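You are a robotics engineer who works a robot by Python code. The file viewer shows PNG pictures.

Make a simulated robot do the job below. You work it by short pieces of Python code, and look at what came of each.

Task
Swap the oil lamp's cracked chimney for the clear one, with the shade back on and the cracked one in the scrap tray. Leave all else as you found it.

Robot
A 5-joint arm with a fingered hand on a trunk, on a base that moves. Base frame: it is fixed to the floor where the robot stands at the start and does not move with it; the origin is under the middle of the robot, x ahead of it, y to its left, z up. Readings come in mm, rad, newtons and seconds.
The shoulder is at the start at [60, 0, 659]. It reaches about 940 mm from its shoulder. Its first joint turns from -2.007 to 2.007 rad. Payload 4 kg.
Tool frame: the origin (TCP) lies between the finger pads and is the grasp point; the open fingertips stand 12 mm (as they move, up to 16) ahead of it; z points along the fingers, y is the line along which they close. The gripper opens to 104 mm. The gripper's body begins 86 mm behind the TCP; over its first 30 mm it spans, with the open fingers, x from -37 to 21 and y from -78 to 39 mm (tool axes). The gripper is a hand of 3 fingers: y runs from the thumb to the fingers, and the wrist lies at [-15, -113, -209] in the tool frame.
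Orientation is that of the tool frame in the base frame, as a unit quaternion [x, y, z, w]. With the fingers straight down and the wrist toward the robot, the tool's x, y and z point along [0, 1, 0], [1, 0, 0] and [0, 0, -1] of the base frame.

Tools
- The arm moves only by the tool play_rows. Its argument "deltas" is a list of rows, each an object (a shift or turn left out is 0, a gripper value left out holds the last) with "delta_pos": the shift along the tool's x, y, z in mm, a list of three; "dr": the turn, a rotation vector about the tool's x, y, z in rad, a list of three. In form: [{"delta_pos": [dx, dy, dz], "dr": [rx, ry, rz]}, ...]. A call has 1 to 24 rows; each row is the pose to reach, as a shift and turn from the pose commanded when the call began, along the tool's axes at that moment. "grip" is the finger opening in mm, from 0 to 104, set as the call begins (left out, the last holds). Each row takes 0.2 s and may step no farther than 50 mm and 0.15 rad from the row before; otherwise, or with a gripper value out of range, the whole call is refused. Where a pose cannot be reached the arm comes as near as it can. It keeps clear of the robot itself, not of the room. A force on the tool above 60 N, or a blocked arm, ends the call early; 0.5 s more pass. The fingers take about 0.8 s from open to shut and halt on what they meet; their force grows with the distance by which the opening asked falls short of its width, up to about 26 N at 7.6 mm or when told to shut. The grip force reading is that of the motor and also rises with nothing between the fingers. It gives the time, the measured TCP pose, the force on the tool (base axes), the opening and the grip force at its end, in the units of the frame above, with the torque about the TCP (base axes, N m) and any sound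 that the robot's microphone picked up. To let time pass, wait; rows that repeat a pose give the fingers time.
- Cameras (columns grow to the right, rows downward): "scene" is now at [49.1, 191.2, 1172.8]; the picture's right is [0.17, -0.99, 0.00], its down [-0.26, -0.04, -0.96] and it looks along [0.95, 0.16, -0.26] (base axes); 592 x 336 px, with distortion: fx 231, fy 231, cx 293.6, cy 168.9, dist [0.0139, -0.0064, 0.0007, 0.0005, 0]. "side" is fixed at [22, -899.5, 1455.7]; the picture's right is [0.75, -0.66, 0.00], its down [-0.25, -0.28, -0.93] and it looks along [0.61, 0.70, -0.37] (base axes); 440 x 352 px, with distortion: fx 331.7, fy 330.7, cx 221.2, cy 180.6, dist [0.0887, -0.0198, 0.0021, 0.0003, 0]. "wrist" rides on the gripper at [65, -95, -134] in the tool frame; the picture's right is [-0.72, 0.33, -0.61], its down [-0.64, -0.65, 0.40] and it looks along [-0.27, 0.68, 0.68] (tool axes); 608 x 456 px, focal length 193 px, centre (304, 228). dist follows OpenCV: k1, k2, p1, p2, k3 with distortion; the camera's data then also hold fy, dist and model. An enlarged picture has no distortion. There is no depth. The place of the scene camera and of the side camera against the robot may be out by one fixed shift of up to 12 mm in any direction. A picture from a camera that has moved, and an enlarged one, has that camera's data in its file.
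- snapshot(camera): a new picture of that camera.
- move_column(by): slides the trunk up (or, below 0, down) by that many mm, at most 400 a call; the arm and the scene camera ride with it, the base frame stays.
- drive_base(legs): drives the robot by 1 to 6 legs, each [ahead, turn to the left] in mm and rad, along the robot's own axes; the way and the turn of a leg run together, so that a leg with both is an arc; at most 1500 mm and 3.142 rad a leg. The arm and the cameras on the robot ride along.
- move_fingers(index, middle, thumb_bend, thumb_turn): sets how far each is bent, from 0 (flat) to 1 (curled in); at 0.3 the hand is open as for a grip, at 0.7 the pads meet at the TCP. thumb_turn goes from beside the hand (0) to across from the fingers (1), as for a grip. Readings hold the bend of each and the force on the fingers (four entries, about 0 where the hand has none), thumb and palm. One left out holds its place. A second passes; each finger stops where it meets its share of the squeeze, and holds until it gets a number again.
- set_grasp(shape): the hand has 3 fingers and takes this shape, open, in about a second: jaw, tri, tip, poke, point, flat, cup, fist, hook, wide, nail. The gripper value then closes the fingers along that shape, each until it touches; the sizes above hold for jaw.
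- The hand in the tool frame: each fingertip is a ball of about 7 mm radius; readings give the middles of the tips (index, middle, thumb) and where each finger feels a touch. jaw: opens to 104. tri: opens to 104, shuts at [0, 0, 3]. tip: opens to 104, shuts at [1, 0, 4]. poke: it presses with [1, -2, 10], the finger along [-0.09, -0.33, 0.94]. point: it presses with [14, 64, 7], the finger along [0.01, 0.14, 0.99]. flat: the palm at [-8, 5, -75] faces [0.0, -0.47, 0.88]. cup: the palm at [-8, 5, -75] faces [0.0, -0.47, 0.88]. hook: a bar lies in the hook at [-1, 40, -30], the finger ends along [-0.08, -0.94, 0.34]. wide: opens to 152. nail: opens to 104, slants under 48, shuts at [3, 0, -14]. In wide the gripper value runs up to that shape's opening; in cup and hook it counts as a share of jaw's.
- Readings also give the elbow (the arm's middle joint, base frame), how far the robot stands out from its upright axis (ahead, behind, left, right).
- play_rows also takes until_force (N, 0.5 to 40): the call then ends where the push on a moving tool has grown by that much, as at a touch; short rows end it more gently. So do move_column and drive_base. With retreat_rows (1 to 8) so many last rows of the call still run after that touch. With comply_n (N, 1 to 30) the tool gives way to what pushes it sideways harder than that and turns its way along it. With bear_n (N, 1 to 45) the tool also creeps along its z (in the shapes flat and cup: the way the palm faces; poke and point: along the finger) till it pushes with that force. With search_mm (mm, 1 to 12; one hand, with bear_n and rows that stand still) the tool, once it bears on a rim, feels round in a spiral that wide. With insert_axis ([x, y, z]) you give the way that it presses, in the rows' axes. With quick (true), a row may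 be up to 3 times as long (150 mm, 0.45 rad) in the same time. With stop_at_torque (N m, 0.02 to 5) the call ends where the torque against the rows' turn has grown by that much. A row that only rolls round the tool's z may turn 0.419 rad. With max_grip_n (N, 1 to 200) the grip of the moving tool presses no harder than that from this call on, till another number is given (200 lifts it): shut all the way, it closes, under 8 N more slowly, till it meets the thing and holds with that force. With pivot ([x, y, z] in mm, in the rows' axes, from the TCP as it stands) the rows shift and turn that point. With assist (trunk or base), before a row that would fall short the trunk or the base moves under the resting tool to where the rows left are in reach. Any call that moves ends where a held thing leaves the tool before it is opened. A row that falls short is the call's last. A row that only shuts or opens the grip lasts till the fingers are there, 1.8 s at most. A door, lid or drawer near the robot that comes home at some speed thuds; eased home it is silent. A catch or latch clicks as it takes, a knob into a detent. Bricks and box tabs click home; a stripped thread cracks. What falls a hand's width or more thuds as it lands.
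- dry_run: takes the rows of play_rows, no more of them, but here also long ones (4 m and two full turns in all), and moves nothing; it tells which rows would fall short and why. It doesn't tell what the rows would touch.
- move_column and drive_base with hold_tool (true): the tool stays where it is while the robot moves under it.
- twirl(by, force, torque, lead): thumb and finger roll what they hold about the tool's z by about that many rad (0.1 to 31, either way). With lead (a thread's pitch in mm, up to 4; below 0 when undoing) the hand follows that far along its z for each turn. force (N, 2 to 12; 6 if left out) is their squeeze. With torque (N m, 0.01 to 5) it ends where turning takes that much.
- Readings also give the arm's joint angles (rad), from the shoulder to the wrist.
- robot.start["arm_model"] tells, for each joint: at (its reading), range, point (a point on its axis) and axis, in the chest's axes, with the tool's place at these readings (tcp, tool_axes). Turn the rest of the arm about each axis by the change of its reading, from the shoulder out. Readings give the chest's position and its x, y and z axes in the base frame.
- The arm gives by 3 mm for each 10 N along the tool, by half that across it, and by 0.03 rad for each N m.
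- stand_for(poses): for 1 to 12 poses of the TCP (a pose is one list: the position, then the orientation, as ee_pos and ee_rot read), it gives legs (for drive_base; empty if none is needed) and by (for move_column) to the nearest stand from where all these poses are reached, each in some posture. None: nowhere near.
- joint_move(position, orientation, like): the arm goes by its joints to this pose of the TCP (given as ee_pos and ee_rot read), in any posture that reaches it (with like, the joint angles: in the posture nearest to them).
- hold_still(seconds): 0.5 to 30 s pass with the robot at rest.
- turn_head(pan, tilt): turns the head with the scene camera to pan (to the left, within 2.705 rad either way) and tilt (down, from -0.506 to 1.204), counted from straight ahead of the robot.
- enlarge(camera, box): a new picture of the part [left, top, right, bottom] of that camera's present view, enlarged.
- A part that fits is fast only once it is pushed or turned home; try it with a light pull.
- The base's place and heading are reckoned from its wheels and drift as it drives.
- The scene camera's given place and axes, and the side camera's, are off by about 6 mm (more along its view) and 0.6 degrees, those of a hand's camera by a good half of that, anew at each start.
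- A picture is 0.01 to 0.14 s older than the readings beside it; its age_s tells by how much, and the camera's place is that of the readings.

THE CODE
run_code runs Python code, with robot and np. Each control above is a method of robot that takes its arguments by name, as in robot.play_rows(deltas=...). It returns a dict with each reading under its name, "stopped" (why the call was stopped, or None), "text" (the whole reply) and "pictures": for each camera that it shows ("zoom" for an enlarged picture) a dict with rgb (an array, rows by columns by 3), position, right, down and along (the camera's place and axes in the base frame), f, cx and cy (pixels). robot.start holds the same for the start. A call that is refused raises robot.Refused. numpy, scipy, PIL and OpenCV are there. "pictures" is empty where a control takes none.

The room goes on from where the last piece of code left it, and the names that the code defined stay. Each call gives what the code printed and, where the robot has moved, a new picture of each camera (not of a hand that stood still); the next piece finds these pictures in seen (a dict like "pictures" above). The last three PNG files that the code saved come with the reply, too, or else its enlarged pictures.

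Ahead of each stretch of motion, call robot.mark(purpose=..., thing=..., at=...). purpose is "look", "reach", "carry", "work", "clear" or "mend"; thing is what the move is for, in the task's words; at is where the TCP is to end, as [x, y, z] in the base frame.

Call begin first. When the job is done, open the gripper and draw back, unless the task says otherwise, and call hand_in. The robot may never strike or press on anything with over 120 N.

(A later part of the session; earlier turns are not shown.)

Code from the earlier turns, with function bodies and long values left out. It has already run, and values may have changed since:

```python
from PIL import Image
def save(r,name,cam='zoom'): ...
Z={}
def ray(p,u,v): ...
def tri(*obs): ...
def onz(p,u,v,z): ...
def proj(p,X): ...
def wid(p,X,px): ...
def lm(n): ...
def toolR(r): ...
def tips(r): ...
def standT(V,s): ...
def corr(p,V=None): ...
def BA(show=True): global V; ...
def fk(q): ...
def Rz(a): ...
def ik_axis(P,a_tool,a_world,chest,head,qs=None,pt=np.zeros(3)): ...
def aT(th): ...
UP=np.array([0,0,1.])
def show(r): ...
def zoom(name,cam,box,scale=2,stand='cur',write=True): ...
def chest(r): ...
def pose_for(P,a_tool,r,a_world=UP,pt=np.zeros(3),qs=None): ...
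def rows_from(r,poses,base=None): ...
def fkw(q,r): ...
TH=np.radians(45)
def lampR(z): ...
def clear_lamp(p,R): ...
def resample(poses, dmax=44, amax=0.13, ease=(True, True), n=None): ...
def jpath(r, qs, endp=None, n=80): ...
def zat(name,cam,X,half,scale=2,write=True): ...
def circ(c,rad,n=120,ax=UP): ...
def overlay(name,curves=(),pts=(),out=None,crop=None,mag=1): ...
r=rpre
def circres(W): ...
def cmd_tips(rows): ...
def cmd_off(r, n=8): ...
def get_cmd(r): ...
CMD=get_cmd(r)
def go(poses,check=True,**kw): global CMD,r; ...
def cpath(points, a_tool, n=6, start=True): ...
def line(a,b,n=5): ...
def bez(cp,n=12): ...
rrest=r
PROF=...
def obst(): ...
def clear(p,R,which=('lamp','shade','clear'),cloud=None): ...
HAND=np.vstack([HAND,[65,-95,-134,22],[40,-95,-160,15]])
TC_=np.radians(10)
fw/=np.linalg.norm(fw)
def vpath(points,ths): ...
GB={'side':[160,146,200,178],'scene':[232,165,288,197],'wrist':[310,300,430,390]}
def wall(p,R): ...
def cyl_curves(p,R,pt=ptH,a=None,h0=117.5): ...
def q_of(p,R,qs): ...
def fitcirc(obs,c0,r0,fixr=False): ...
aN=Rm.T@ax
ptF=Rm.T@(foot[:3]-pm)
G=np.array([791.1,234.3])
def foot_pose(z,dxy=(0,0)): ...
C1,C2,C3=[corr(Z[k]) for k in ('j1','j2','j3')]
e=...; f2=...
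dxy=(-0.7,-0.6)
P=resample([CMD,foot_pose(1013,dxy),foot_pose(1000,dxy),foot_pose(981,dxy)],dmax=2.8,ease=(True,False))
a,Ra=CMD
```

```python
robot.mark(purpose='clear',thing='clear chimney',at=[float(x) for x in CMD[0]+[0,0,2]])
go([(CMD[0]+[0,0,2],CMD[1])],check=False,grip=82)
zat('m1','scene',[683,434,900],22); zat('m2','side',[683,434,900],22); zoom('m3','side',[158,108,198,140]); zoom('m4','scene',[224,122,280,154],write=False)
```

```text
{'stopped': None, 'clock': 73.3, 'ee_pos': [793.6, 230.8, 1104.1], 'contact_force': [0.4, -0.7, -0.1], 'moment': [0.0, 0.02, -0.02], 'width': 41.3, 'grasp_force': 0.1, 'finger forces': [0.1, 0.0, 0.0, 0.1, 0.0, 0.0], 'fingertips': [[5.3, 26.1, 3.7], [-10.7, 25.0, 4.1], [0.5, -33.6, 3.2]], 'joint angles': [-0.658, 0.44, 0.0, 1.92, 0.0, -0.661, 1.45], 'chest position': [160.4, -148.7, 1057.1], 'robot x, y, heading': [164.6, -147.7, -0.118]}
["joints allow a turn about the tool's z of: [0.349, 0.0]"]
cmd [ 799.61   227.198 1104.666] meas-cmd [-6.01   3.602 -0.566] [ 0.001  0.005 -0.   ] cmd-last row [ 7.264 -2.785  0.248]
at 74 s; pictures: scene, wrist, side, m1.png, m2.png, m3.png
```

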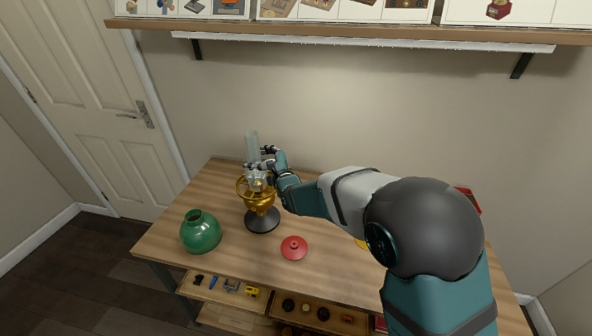

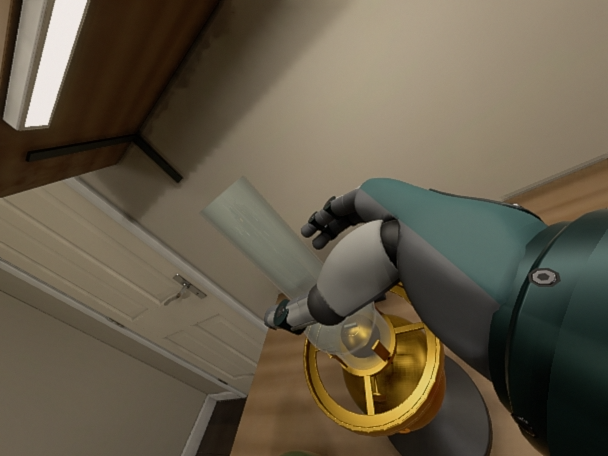

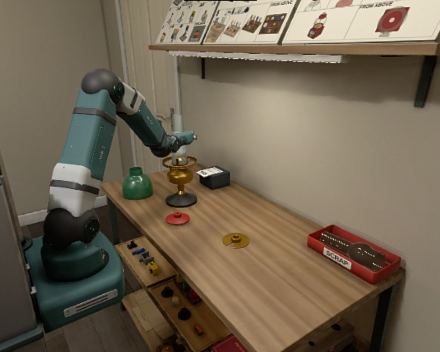

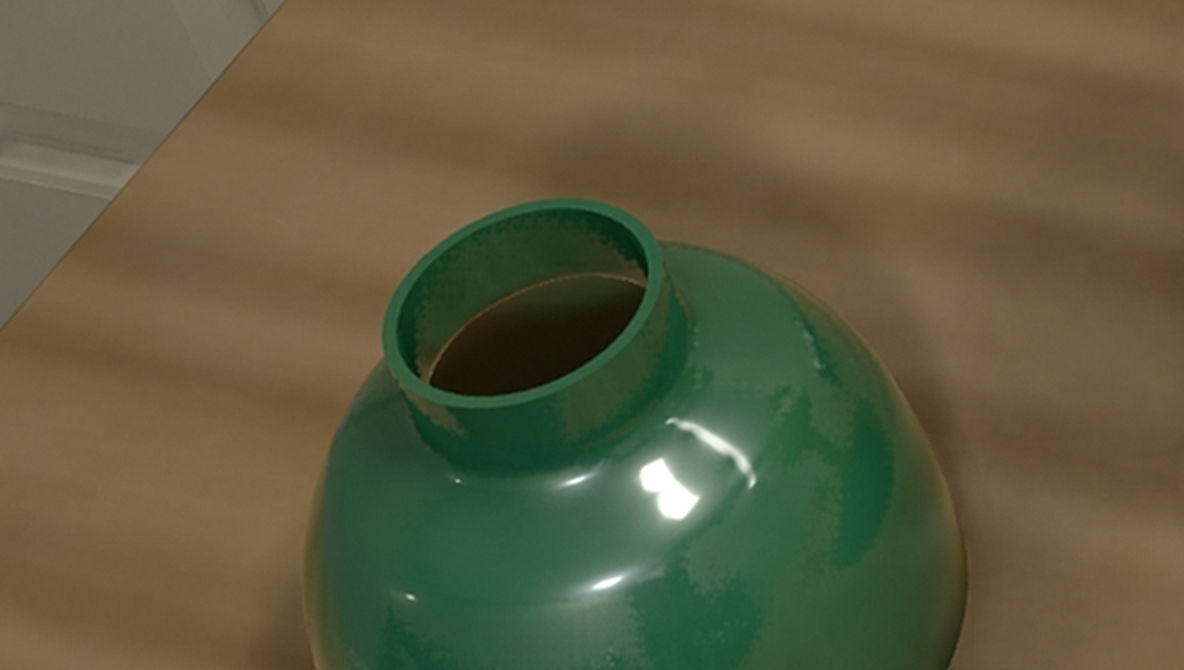

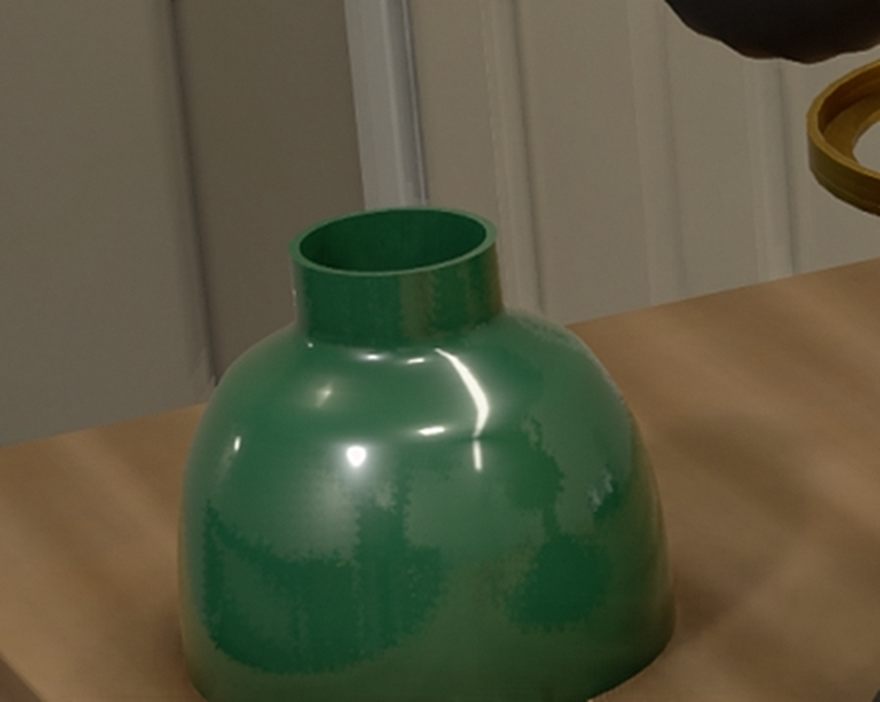

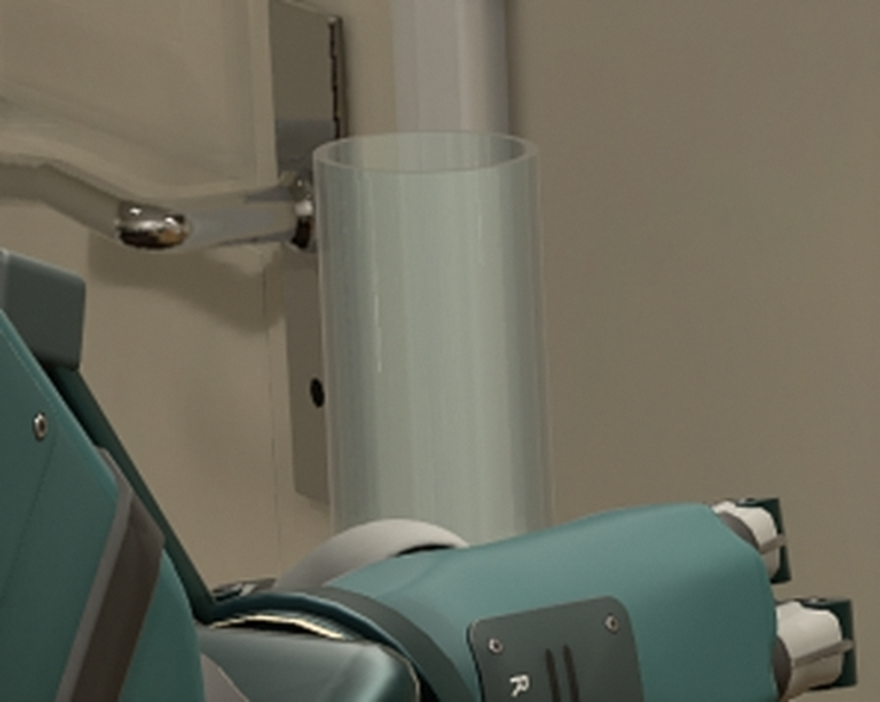

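```python
r2=dict(r); r2['fingertips']=[[5.9,48.0,3.7],[-11.0,48.0,3.8],[0,-48.6,2.8]]
CMD=get_cmd(r2); print(CMD[0])
CMD=(np.array([792.35,229.98,1104.42]),CMD[1])
SH,e=tri((corr(Z['m1']),523,303),(corr(Z['m2']),393.5,242)); print('shade rim',SH,e,' rest tcp',rrest['ee_pos'],np.array(rrest['ee_pos'])+toolR(rrest)@[0.7,-2.9,0.7])
a=np.hstack([Z['reftop_side']['rgb'],Z['m3']['rgb']]); Image.fromarray(a).resize((a.shape[1]*3//2,a.shape[0]*3//2),Image.LANCZOS).save('cmp1.png')
a=np.hstack([Z['reftop_scene']['rgb'],Z['m4']['rgb']]); Image.fromarray(a).save('cmp2.png')
im=Image.fromarray(Z['x5']['rgb']); im.resize((im.width*2,im.height*2),Image.LANCZOS).save('x5.png')
```

```text
[ 790.431  231.083 1104.445]
shade rim [682.1 433.4 925.7] [0.3, 0.3]  rest tcp [685.7, 434.1, 920.6] [682.713 434.784 920.585]
at 74 s; pictures: scene, wrist, side, cmp1.png, cmp2.png, x5.png
```

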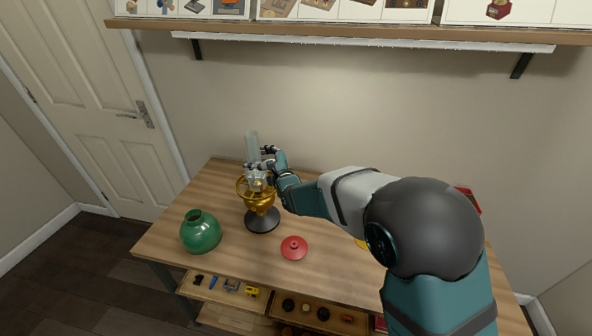

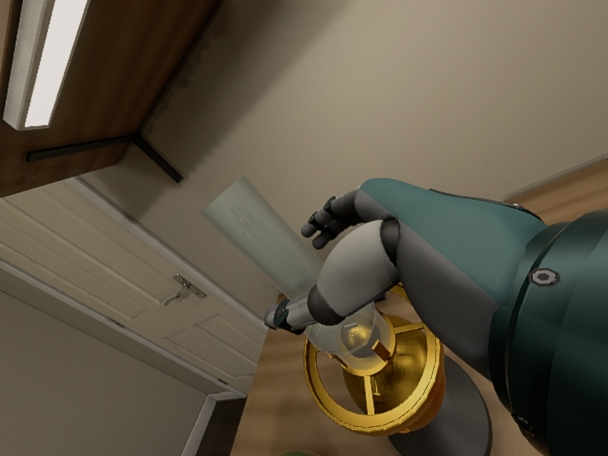

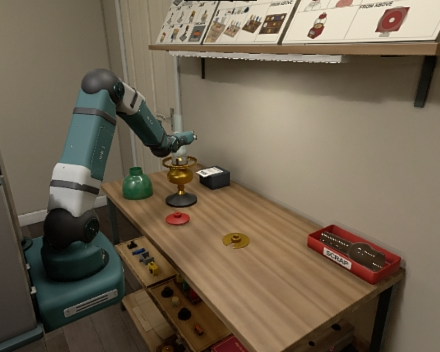

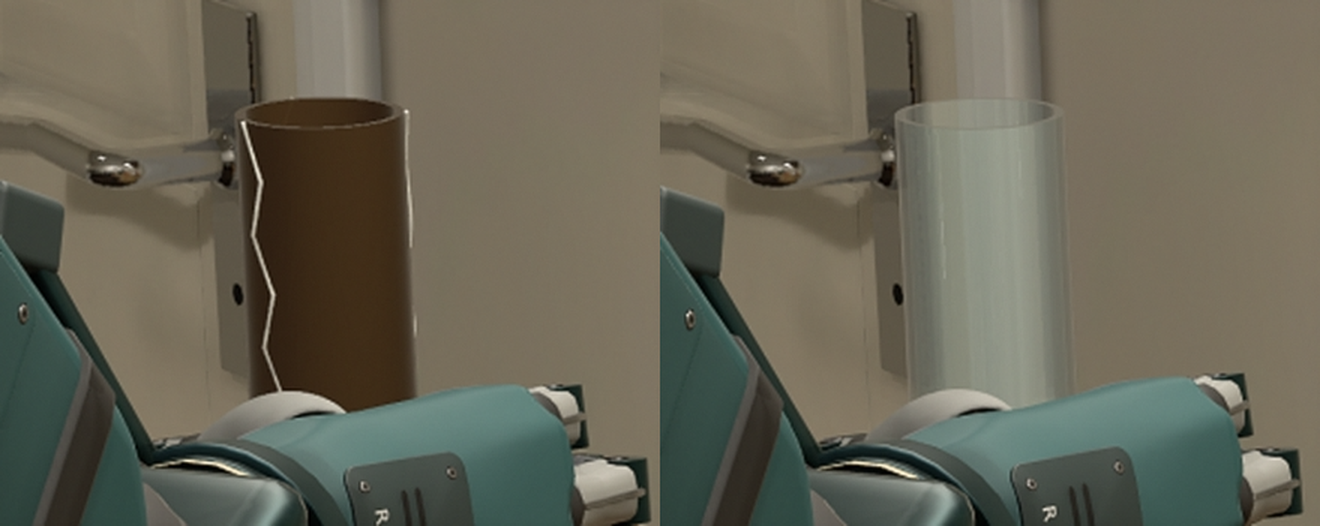

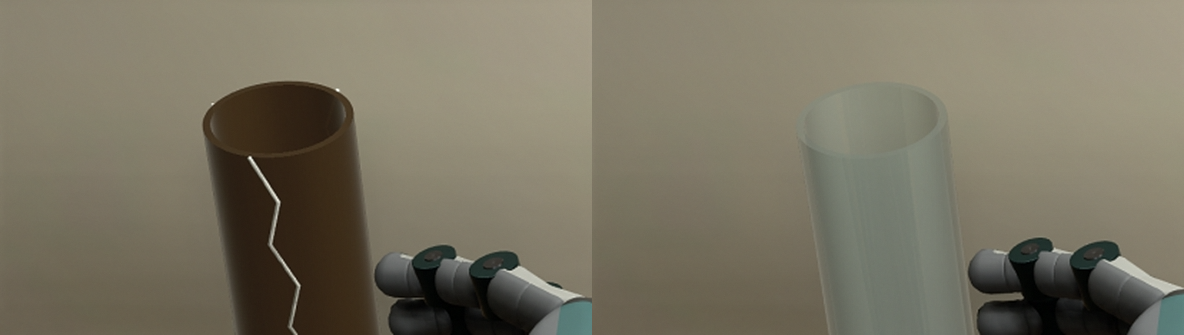

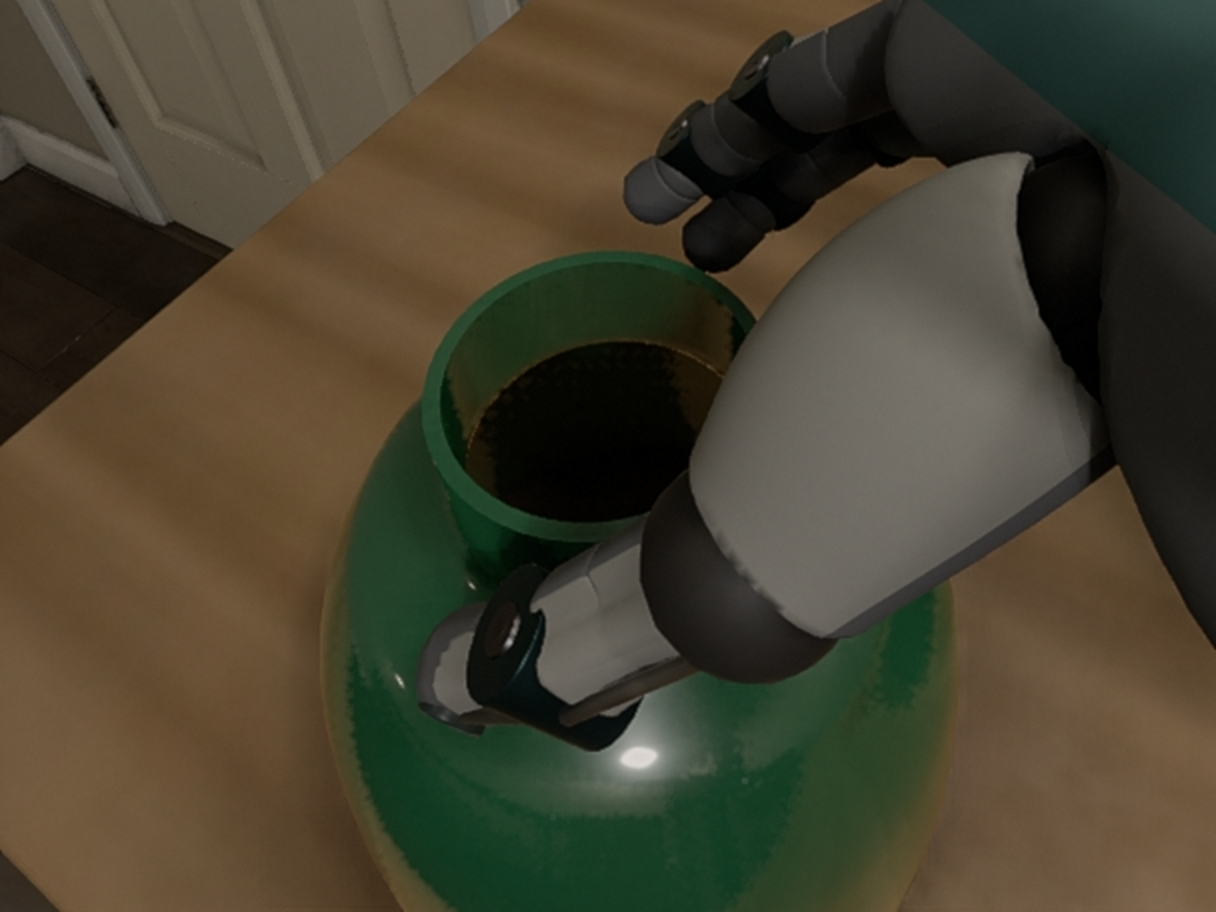

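```python
def get_cmd(r):
    rng=np.random.default_rng(1); A=[]
    for i in range(3):
        d=np.eye(3)[i]*1500
        A.append((cmd_tips([{'delta_pos':[float(x) for x in d]}])[0].mean(0)-cmd_tips([{'delta_pos':[float(x) for x in -d]}])[0].mean(0))/3000)
    u,_,vt=np.linalg.svd(np.array(A).T); R=u@vt; E=[]
    for k in range(2):
        for dr in ([0,0,0],[np.pi,0,0],[0,np.pi,0],[0,0,np.pi]):
            d=rng.uniform(-1,1,3); T,_=cmd_tips([{'delta_pos':[float(x) for x in d],'dr':[float(x) for x in dr]}]); E.append(T.mean(0)-R@d)
    return np.mean(E,0),R
CMD=get_cmd(r); print(CMD[0]); assert np.linalg.norm(CMD[0]-[792.35,229.98,1104.42])<3
PROF['lamp']=([800,812,840,900,930,975,980,993,994,1015,1037,1060,1082,1190],[72,72,20,30,60,40,77,77,35,35,38,34,21,21])
ps,Rs,qs_=pose_for([682.4,434.0,919.4],aT(TH),r,pt=np.array([0.7,-2.0,0.7])); print(ps)
a=CMD[0].copy()
pts=line(a,a-fw*45,3)+bez([a-fw*45,a-fw*110,[700,60,1115],[590,150,1150],[640,340,1110],ps+[-2,-75,100],ps-Rs[:,2]*30],30)+line(ps-Rs[:,2]*30,ps,3)
ths=np.interp(np.arange(len(pts)),[0,7,28,40],[TC_,TC_,TH,TH])
PA=[CMD]+vpath(pts,ths)
P=resample(PA[:4],dmax=22,ease=(True,False))+resample(PA[3:34],dmax=40,ease=(False,True))[:-1]+resample(PA[33:],dmax=12,ease=(False,True))
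for p,R in P: print(p.round(),clear(p,R,('lamp','shade')))
print(len(P))
```

```text
[ 792.599  229.964 1104.523]
[684.488 433.212 919.4  ]
[ 790.  223. 1105.] [24, 231]
[ 784.  209. 1105.] [28, 240]
[ 776.  188. 1105.] [39, 252]
[ 757.  154. 1106.] [69, 276]
[ 726.  131. 1112.] [94, 296]
[ 689.  139. 1117.] [93, 299]
[ 665.  170. 1116.] [74, 283]
[ 653.  207. 1109.] [58, 259]
[ 649.  244. 1098.] [47, 227]
[ 651.  280. 1082.] [41, 189]
[ 657.  313. 1061.] [40, 151]
[ 665.  343. 1036.] [42, 115]
[ 674.  368. 1007.] [34, 80]
[682. 390. 975.] [33, 50]
[686. 405. 952.] [30, 32]
[686. 419. 934.] [40, 19]
[685. 426. 927.] [47, 17]
[685. 431. 922.] [51, 13]
[684. 433. 919.] [54, 11]
19
at 74 s; pictures: scene, wrist, side
```

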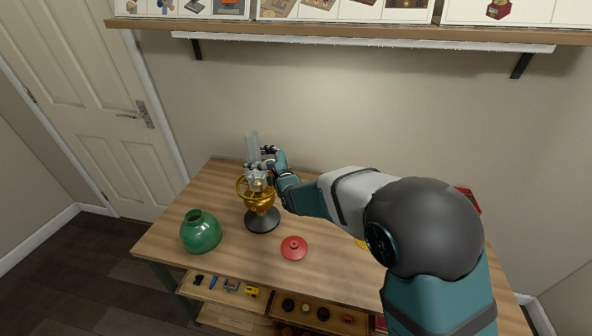

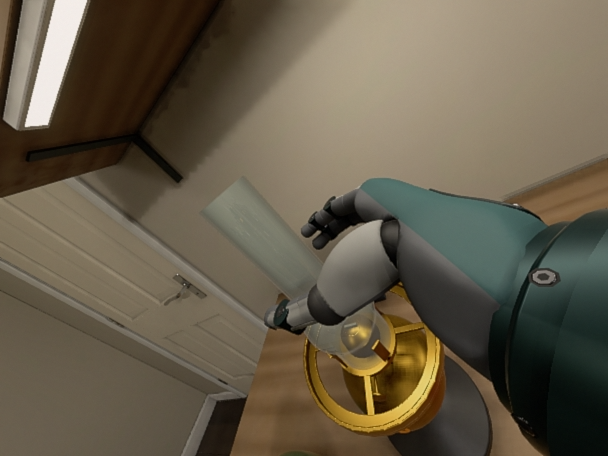

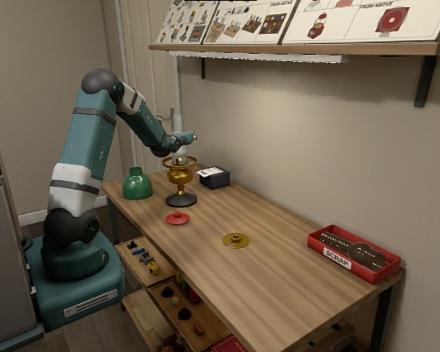

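```python
e_=ps+np.array([0,-10,28])
pts=line(a,a-fw*45,3)+bez([a-fw*45,a-fw*110,[700,60,1115],[585,150,1150],[630,340,1120],ps+[-5,-40,112],e_],30)+line(e_,ps,3)
PA=[CMD]+vpath(pts,ths)
P=resample(PA[:4],dmax=22,ease=(True,False))+resample(PA[3:34],dmax=40,ease=(False,True))+resample(PA[33:],dmax=11,ease=(False,True))
print([clear(p,R,('lamp','shade')) for p,R in P],len(P))
assert min(clear(p,R,('lamp',))[0] for p,R in P[3:])>38
robot.mark(purpose='reach',thing='shade',at=[float(x) for x in ps])
go(P)
print(tips(r)); print('neck in tool',toolR(r).T@(np.array([682.4,434,r['ee_pos'][2]])-r['ee_pos']))
zat('o1','side',[683,434,910],22); zat('o2','wrist',[683,434,900],90)
```

```text
[[24, 231], [28, 240], [39, 252], [67, 275], [92, 295], [96, 301], [80, 290], [64, 270], [57, 244], [53, 208], [51, 174], [52, 140], [58, 108], [53, 77], [50, 47], [44, 30], [45, 25], [47, 20], [50, 18], [53, 14], [54, 11]] 21
{'stopped': None, 'clock': 78.1, 'ee_pos': [684.8, 433.7, 918.8], 'contact_force': [-0.5, 0.6, -0.3], 'moment': [0.01, 0.03, 0.01], 'width': 82.5, 'grasp_force': 0.1, 'finger forces': [0.0, 0.0, 0.0, 0.0, 0.0, 0.0], 'fingertips': [[6.2, 47.6, 3.9], [-10.9, 48.0, 4.2], [-0.1, -48.4, 3.4]], 'joint angles': [-0.97, 0.803, 0.0, 1.503, 0.0, -0.133, 1.03], 'chest position': [160.5, -148.6, 1057.2], 'robot x, y, heading': [164.6, -147.7, -0.118]}
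["joints allow a turn about the tool's z of: [0.0, 0.0]"]
cmd [684.471 433.43  919.382] meas-cmd [ 0.329  0.27  -0.582] [0.001 0.003 0.002] cmd-last row [-0.017  0.217 -0.018]
[[731.446 445.588 920.304]
 [733.004 433.814 907.991]
 [636.404 431.16  916.456]]
neck in tool [ 0.377 -2.358  0.386]
at 78 s; pictures: scene, wrist, side, o1.png, o2.png
```

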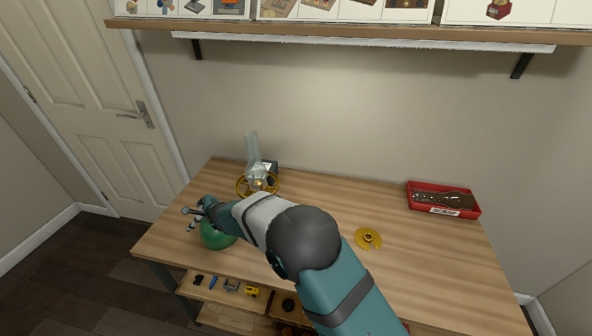

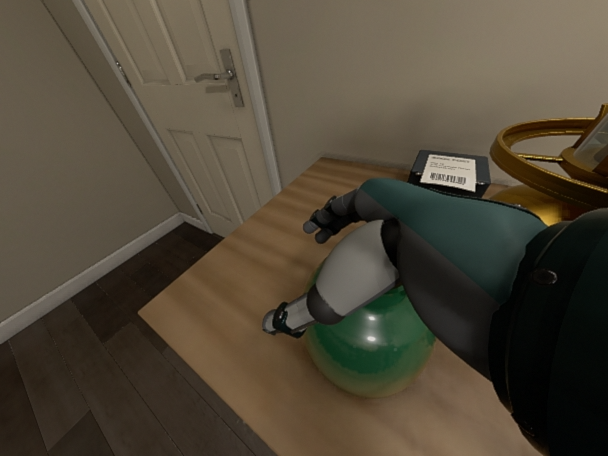

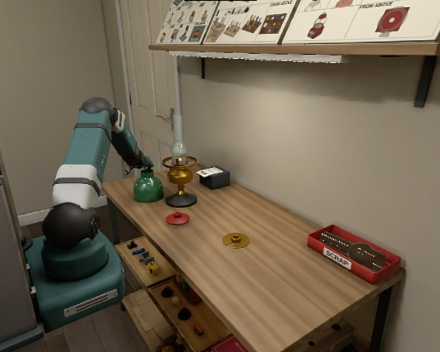

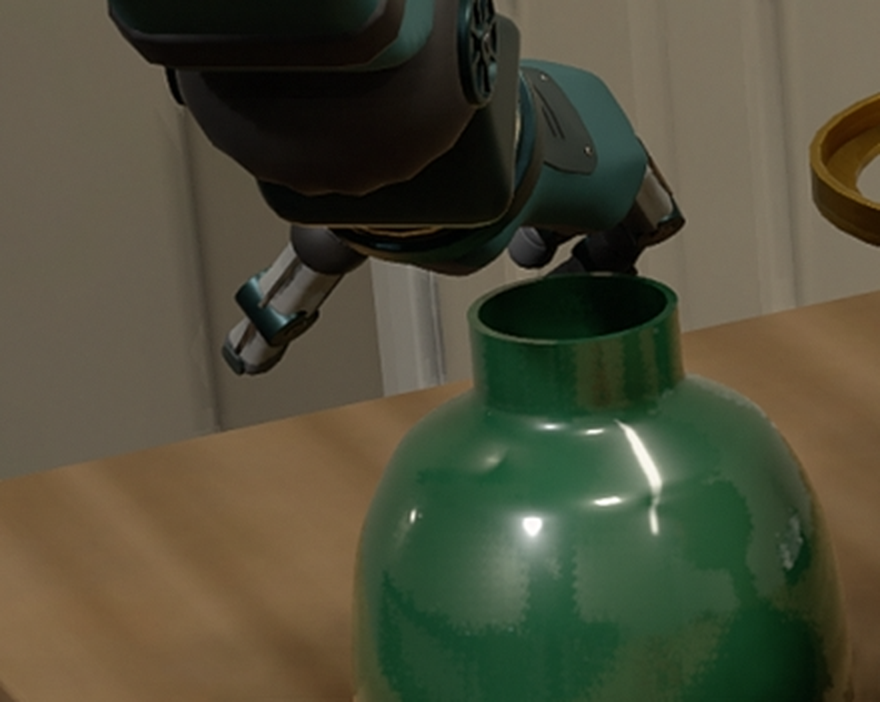

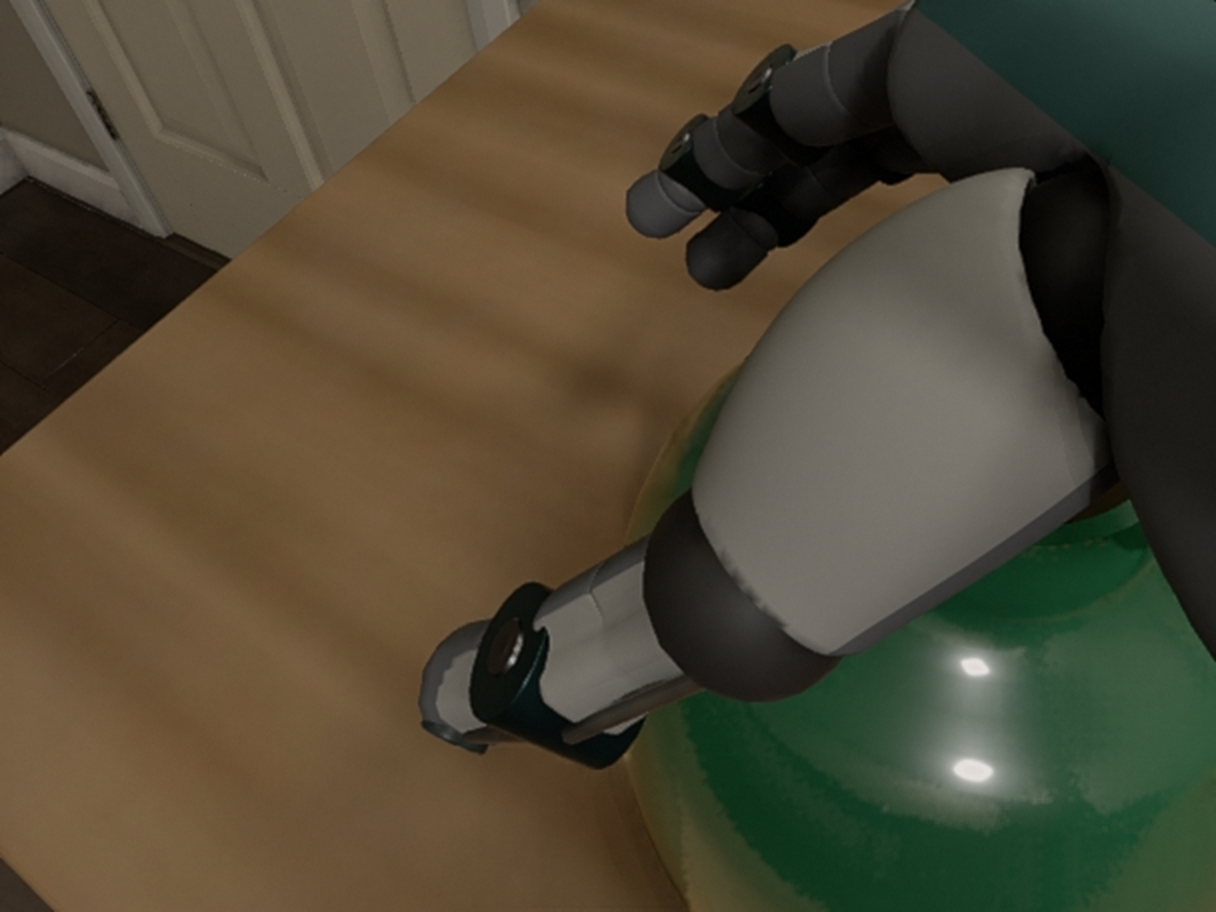

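```python
print(r['text'])
zoom('z1','side',[115,150,205,222]); zoom('z2','scene',[170,180,290,260]); zoom('z3','wrist',[270,230,480,410])
```

```text
clock: 78.1
ee_pos: [684.8, 433.7, 918.8]
ee_rot: [0.62, 0.685, 0.256, -0.285]
contact_force: [-0.5, 0.6, -0.3]
moment: [0.01, 0.03, 0.01]
width: 82.5
grasp_force: 0.1
shape: jaw
bend: [0.38, 0.39, 0.38, 0.98]
finger forces: [0.0, 0.0, 0.0, 0.0, 0.0, 0.0]
fingertips: [[6.2, 47.6, 3.9], [-10.9, 48.0, 4.2], [-0.1, -48.4, 3.4]]
joint angles: [-0.97, 0.803, 0.0, 1.503, 0.0, -0.133, 1.03]
elbow: [398.7, 47.0, 1265.2]
joints allow a turn about the tool's z of: [0.0, 0.0]
trunk travel left (down, up): [-570.0, 420.0]
robot x, y, heading: [164.6, -147.7, -0.118]
stands out: [532.0, 286.0, 669.0, 326.0]
chest position: [160.5, -148.6, 1057.2]
chest axes: [[0.9931, -0.1172, 0.0], [0.1172, 0.9931, -0.0003], [0.0001, 0.0003, 1.0]]
head pan, tilt: [0.25, 0.681]
at 78 s; pictures: z1.png, z2.png, z3.png
```

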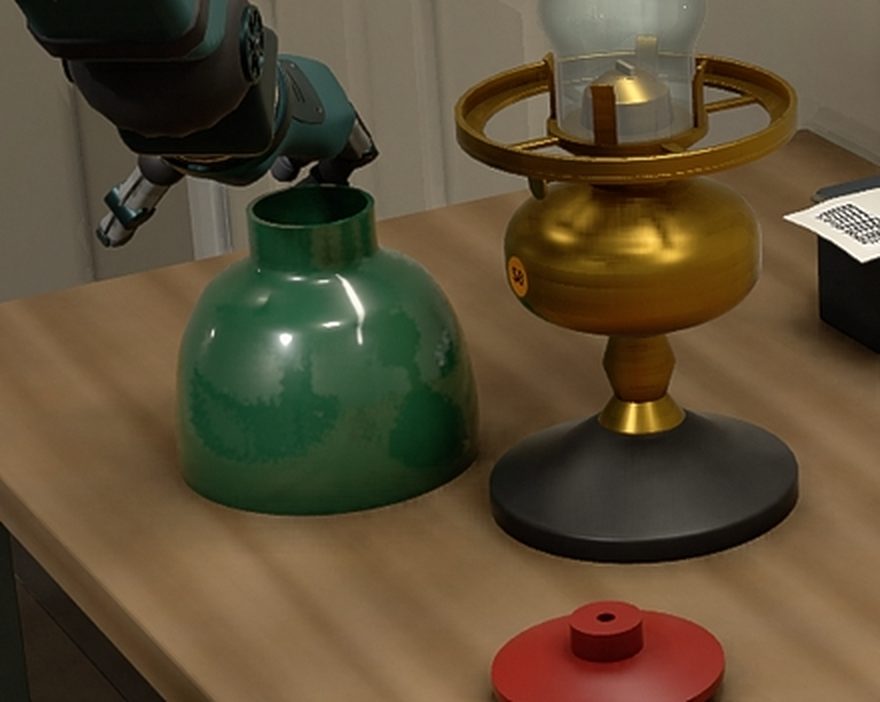

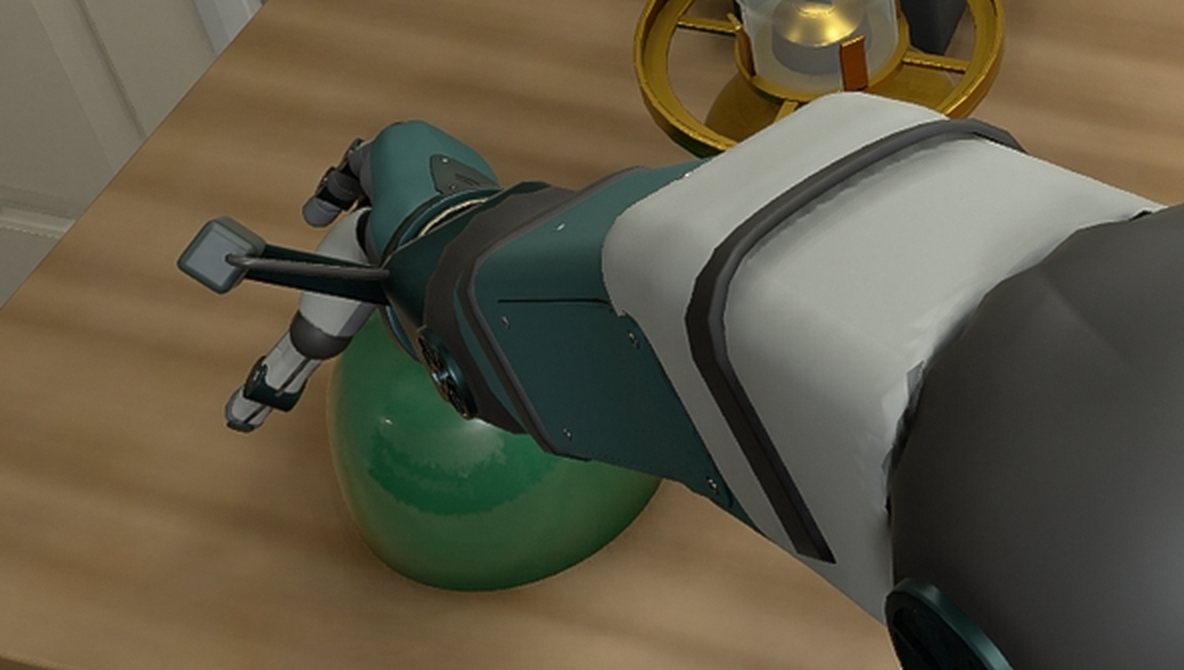

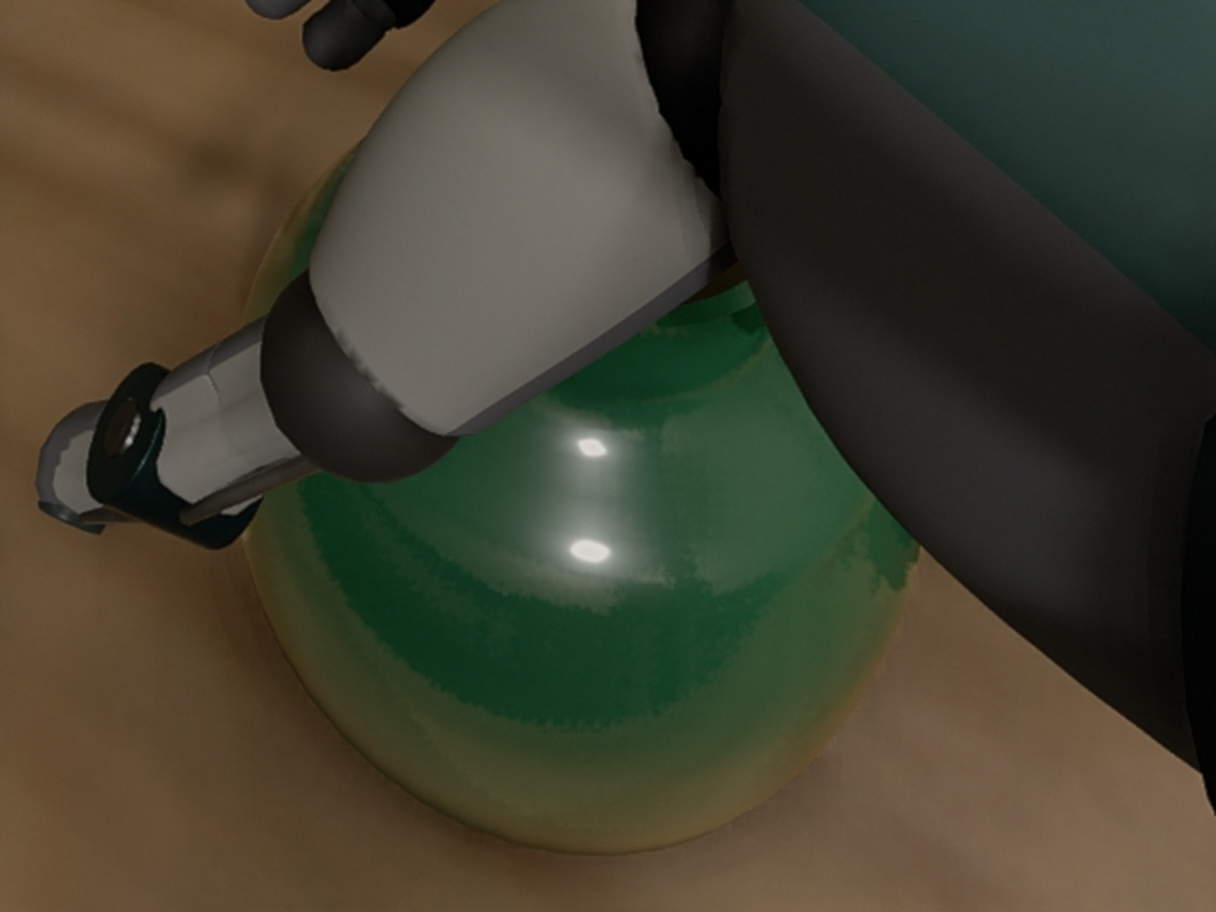

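```python
print('rim on z',onz(corr(Z['o1']),574,308,925.7))
b,e=fitcirc([('z2',[(470,591),(400,572),(560,569),(630,520)]),('z1',[(305,515),(220,502),(420,496)]),('z3',[(600,853),(430,806),(790,780),(300,677)])],[690,345,801],71.5); print(b,e)
SH2=onz(corr(Z['o1']),574,308,925.7)
print('dist to lamp',np.hypot(*(b[:2]-G)))
overlay('z3',[circ([*b[:2],925.7],29,240),circ(b[:3],b[3],240)]); overlay('o1',[circ([*b[:2],925.7],29,240)]); overlay('z2',[circ(b[:3],b[3],240)])
for th in (45,50,55):
    p,R,q=pose_for([b[0],b[1],919.4],aT(np.radians(th)),r,pt=np.array([0.7,-2.0,0.7]))
    print(th,p.round(1),[clear(p+[0,0,dz],R,('lamp',)) for dz in (0,20,40,60,80,100)])
    X=p+HAND[:,:3]@R.T; print(np.c_[np.hypot(X[:,0]-G[0],X[:,1]-G[1])-HAND[:,3],X[:,2]].round().T)
```

```text
rim on z [706.9 375.2 925.7]
[707.34  373.637 801.412  72.127] [-2.2 -0.9  1.4  2.9 -0.6  0.1 -0.4  1.8 -1.5 -1.1  1.1  0.3]
dist to lamp 162.57511364629946
45 [709.4 372.7 919.4] [[-2], [-8], [2], [7], [21], [35]]
[[ 139.  127.  187.  126.  105.  106.   84.  168.  146.  120.   87.   69.   79.   95.  110.  133.  175.  168.]
 [ 922.  909.  918.  943.  922.  963.  941.  939.  965.  990.  992.  969.  981. 1008. 1029. 1057. 1060. 1061.]]
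50 [709.4 372.8 919.5] [[-5], [-5], [9], [13], [27], [39]]
[[ 142.  129.  185.  131.  108.  112.   88.  167.  145.  119.   93.   71.   80.   92.  104.  125.  177.  167.]
 [ 921.  909.  918.  944.  925.  965.  945.  941.  969.  996.  996.  975.  987. 1016. 1040. 1070. 1064. 1068.]]
55 [709.4 372.9 919.6] [[-2], [0], [15], [20], [34], [44]]
[[ 145.  132.  182.  137.  112.  120.   93.  165.  145.  119.   99.   75.   83.   90.   99.  118.  180.  167.]
 [ 921.  910.  918.  944.  927.  967.  949.  943.  973. 1001. 1000.  981.  993. 1024. 1050. 1082. 1067. 1074.]]
at 78 s; pictures: z3_o.png, o1_o.png, z2_o.png
```

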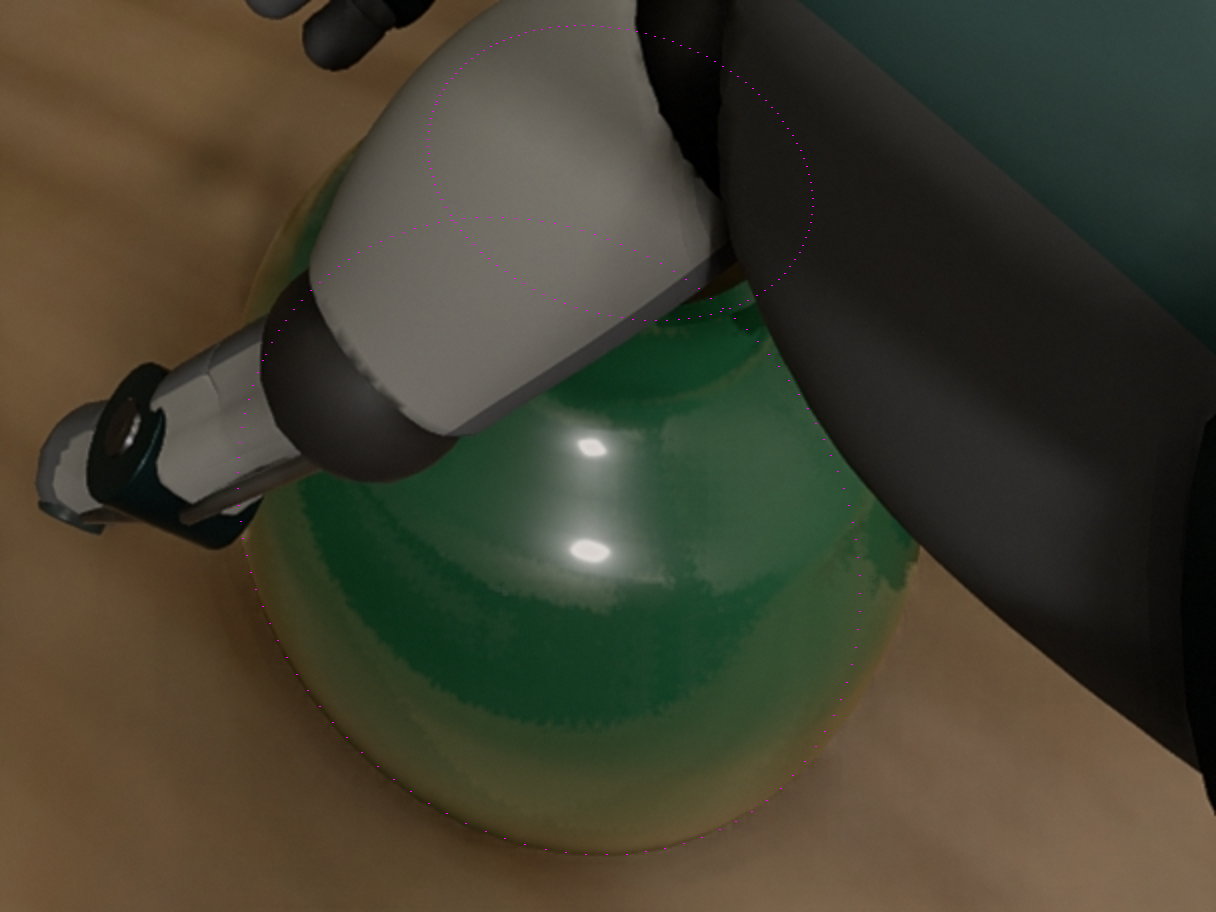

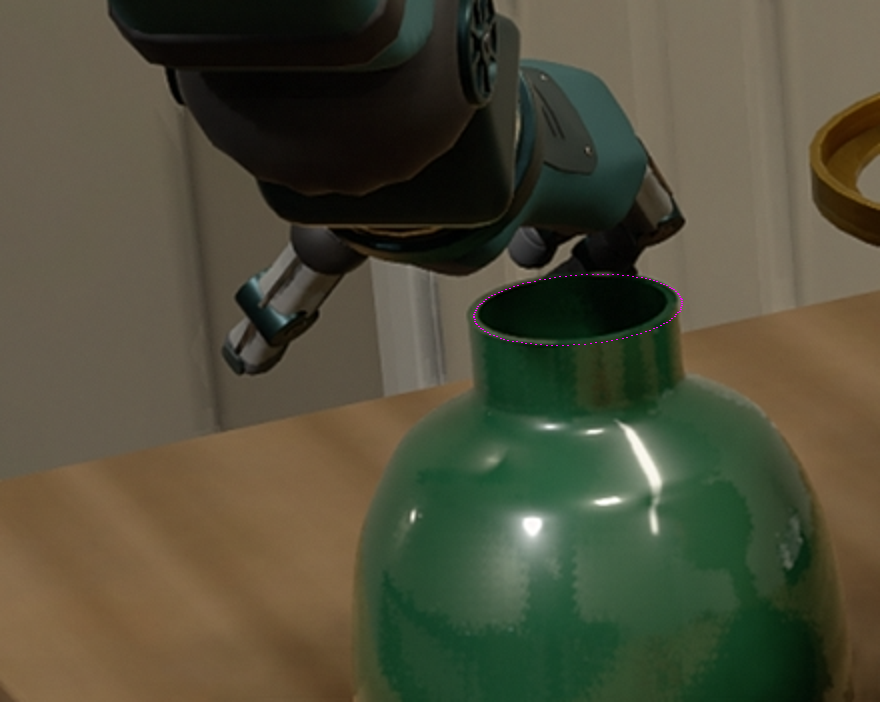

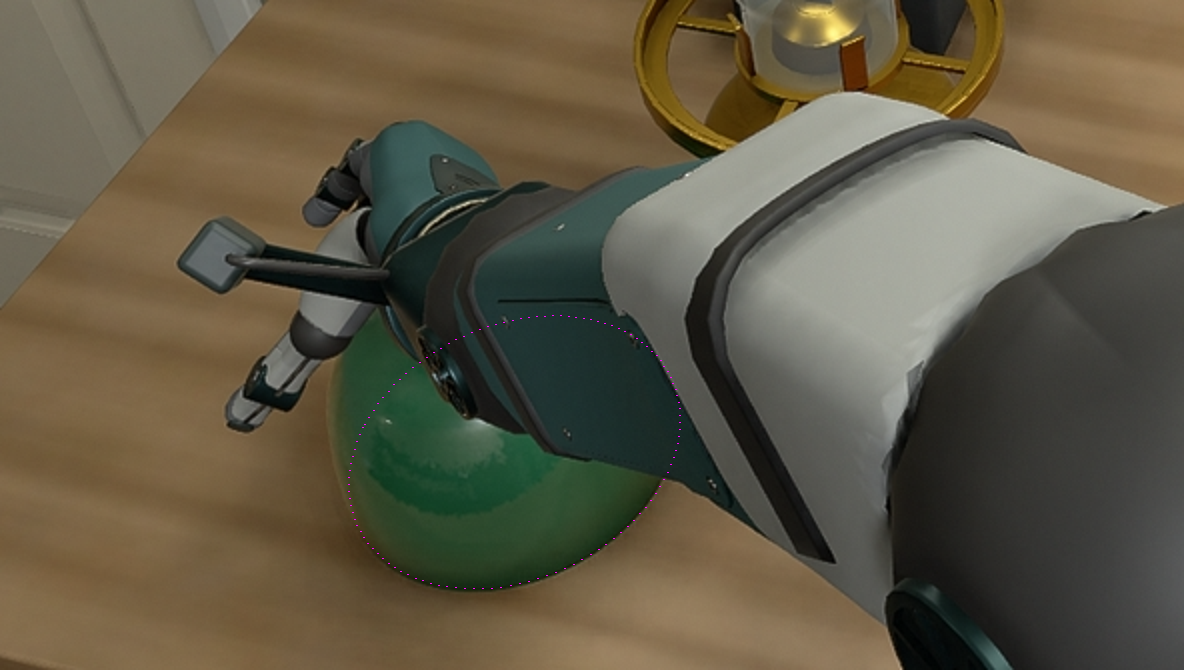

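```python
SHP=np.array([706.7,374.3])
def obst(): return [('lamp',G[0],G[1]),('shade',SHP[0],SHP[1])]
th=np.radians(44); aM=np.array([-np.cos(th),0,-np.sin(th)]); fM=np.array([-np.sin(th),0,np.cos(th)])
ptM=fM*3.2+np.array([0,-2.0,0])
qsM=np.array([-0.9,0.7,0,1.6,0,-0.1,-1.0])
def mpose(X,pt=ptM,a=None): return pose_for(X,aM if a is None else a,r,pt=pt,qs=qsM)
pm_,Rm_,qm_=mpose([*SHP,926.0-8.8]); print(pm_,Rm_,qm_,clear(pm_,Rm_))
print('tips at grip',pm_+np.array([[6.3,30,3.7],[-10.8,31,4],[0.3,-36.4,3.2]])@Rm_.T)
for X in ([*G,1102],[*G,1345]): 
    p,R,q=mpose(X); print(p,q,clear(p,R),wall(p,R))
ppre=pm_-Rm_[:,2]*30+UP*25
qpre=mpose(ppre,np.zeros(3))[2]
qnow=np.array(r['joint angles'])
q1=pose_for(CMD[0]+[-10,5,110],aT(TH),r)[2]; q1[6]=0.8
q2=mpose(ppre+[-30,10,70],np.zeros(3))[2]; q2[6]=-0.8
PJ=jpath(r,[q1,q2,qpre]); PJ[0]=CMD
P=resample(PJ,dmax=35,amax=0.14)
for p,R in P: print(p.round(),clear(p,R))
print(len(P)); print(robot.dry_run(deltas=rows_from(r,P,CMD))['text'])
```

```text
[703.392 376.116 917.2  ] [[-0.694 -0.056  0.718]
 [-0.039  0.998  0.041]
 [-0.719 -0.    -0.695]] [-0.983  0.727  0.     1.588  0.    -0.156 -1.044] [48, 12]
tips at grip [[699.989 405.973 910.097]
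 [712.007 407.653 922.19 ]
 [707.535 339.891 914.762]]
[ 788.287  236.815 1102.   ] [-0.755  0.405  0.     1.543  0.     0.21  -1.044] [20, 182] (209, 211)
[ 788.287  236.815 1345.   ] [-0.755  0.497  0.     0.703  0.     0.959 -1.044] [144, 413] (209, -21)
[684. 434. 931.] [56, 21]
[680. 434. 950.] [63, 34]
[674. 432. 966.] [77, 49]
[669. 429. 976.] [91, 59]
[665. 425. 983.] [104, 67]
[662. 421. 988.] [116, 66]
[659. 416. 992.] [124, 65]
[657. 412. 994.] [128, 63]
[656. 407. 996.] [122, 62]
[656. 402. 997.] [112, 60]
[657. 398. 997.] [102, 59]
[659. 393. 996.] [92, 57]
[661. 389. 994.] [82, 55]
[665. 385. 990.] [71, 53]
[670. 381. 982.] [60, 49]
[677. 377. 972.] [51, 42]
[682. 375. 963.] [46, 36]
17
every row is in reach
fingertips at the last pose, as now bent (base frame): [[677.0, 422.0, 956.0], [689.0, 423.0, 968.0], [688.0, 326.0, 961.0]]
at 78 s; pictures: scene, wrist, side
```

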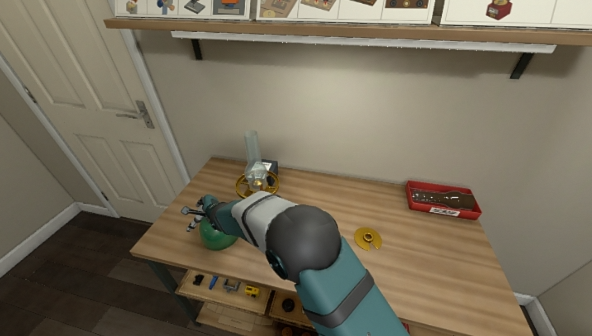

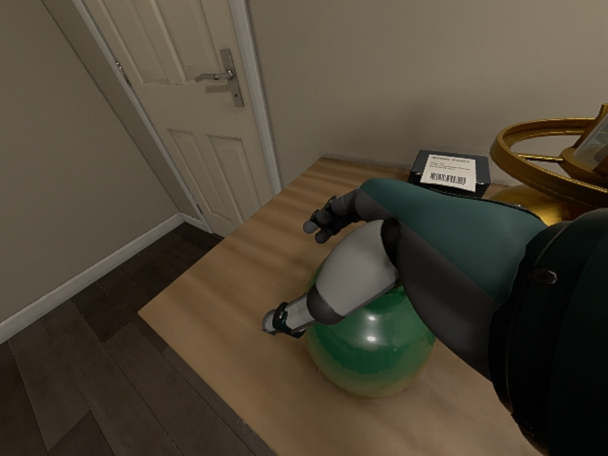

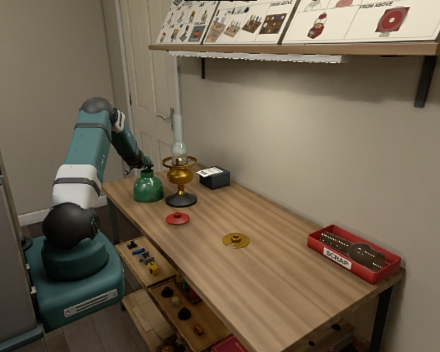

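```python
robot.mark(purpose='mend',thing='shade',at=[float(x) for x in pm_])
go(P)
zat('aa1','scene',[*SHP,920],28); zat('aa2','side',[*SHP,920],26); zat('aa3','wrist',[*SHP,915],110)
```

```text
{'stopped': None, 'clock': 82.0, 'ee_pos': [682.7, 376.1, 961.2], 'contact_force': [-0.6, 0.0, 0.5], 'moment': [-0.01, -0.02, 0.0], 'width': 82.5, 'grasp_force': 0.1, 'finger forces': [0.0, 0.0, 0.0, 0.0, 0.0, 0.1], 'fingertips': [[6.2, 47.6, 3.9], [-10.9, 48.0, 4.2], [-0.1, -48.4, 3.4]], 'joint angles': [-1.005, 0.613, 0.0, 1.641, 0.0, -0.096, -1.047], 'chest position': [160.4, -148.7, 1057.2], 'robot x, y, heading': [164.6, -147.7, -0.118]}
["joints allow a turn about the tool's z of: [0.0, 0.0]"]
cmd [681.83  374.761 963.191] meas-cmd [ 0.87   1.339 -1.991] [-0.001 -0.004  0.001] cmd-last row [-0.018 -0.139  0.151]
at 82 s; pictures: scene, wrist, side, aa1.png, aa2.png, aa3.png
```

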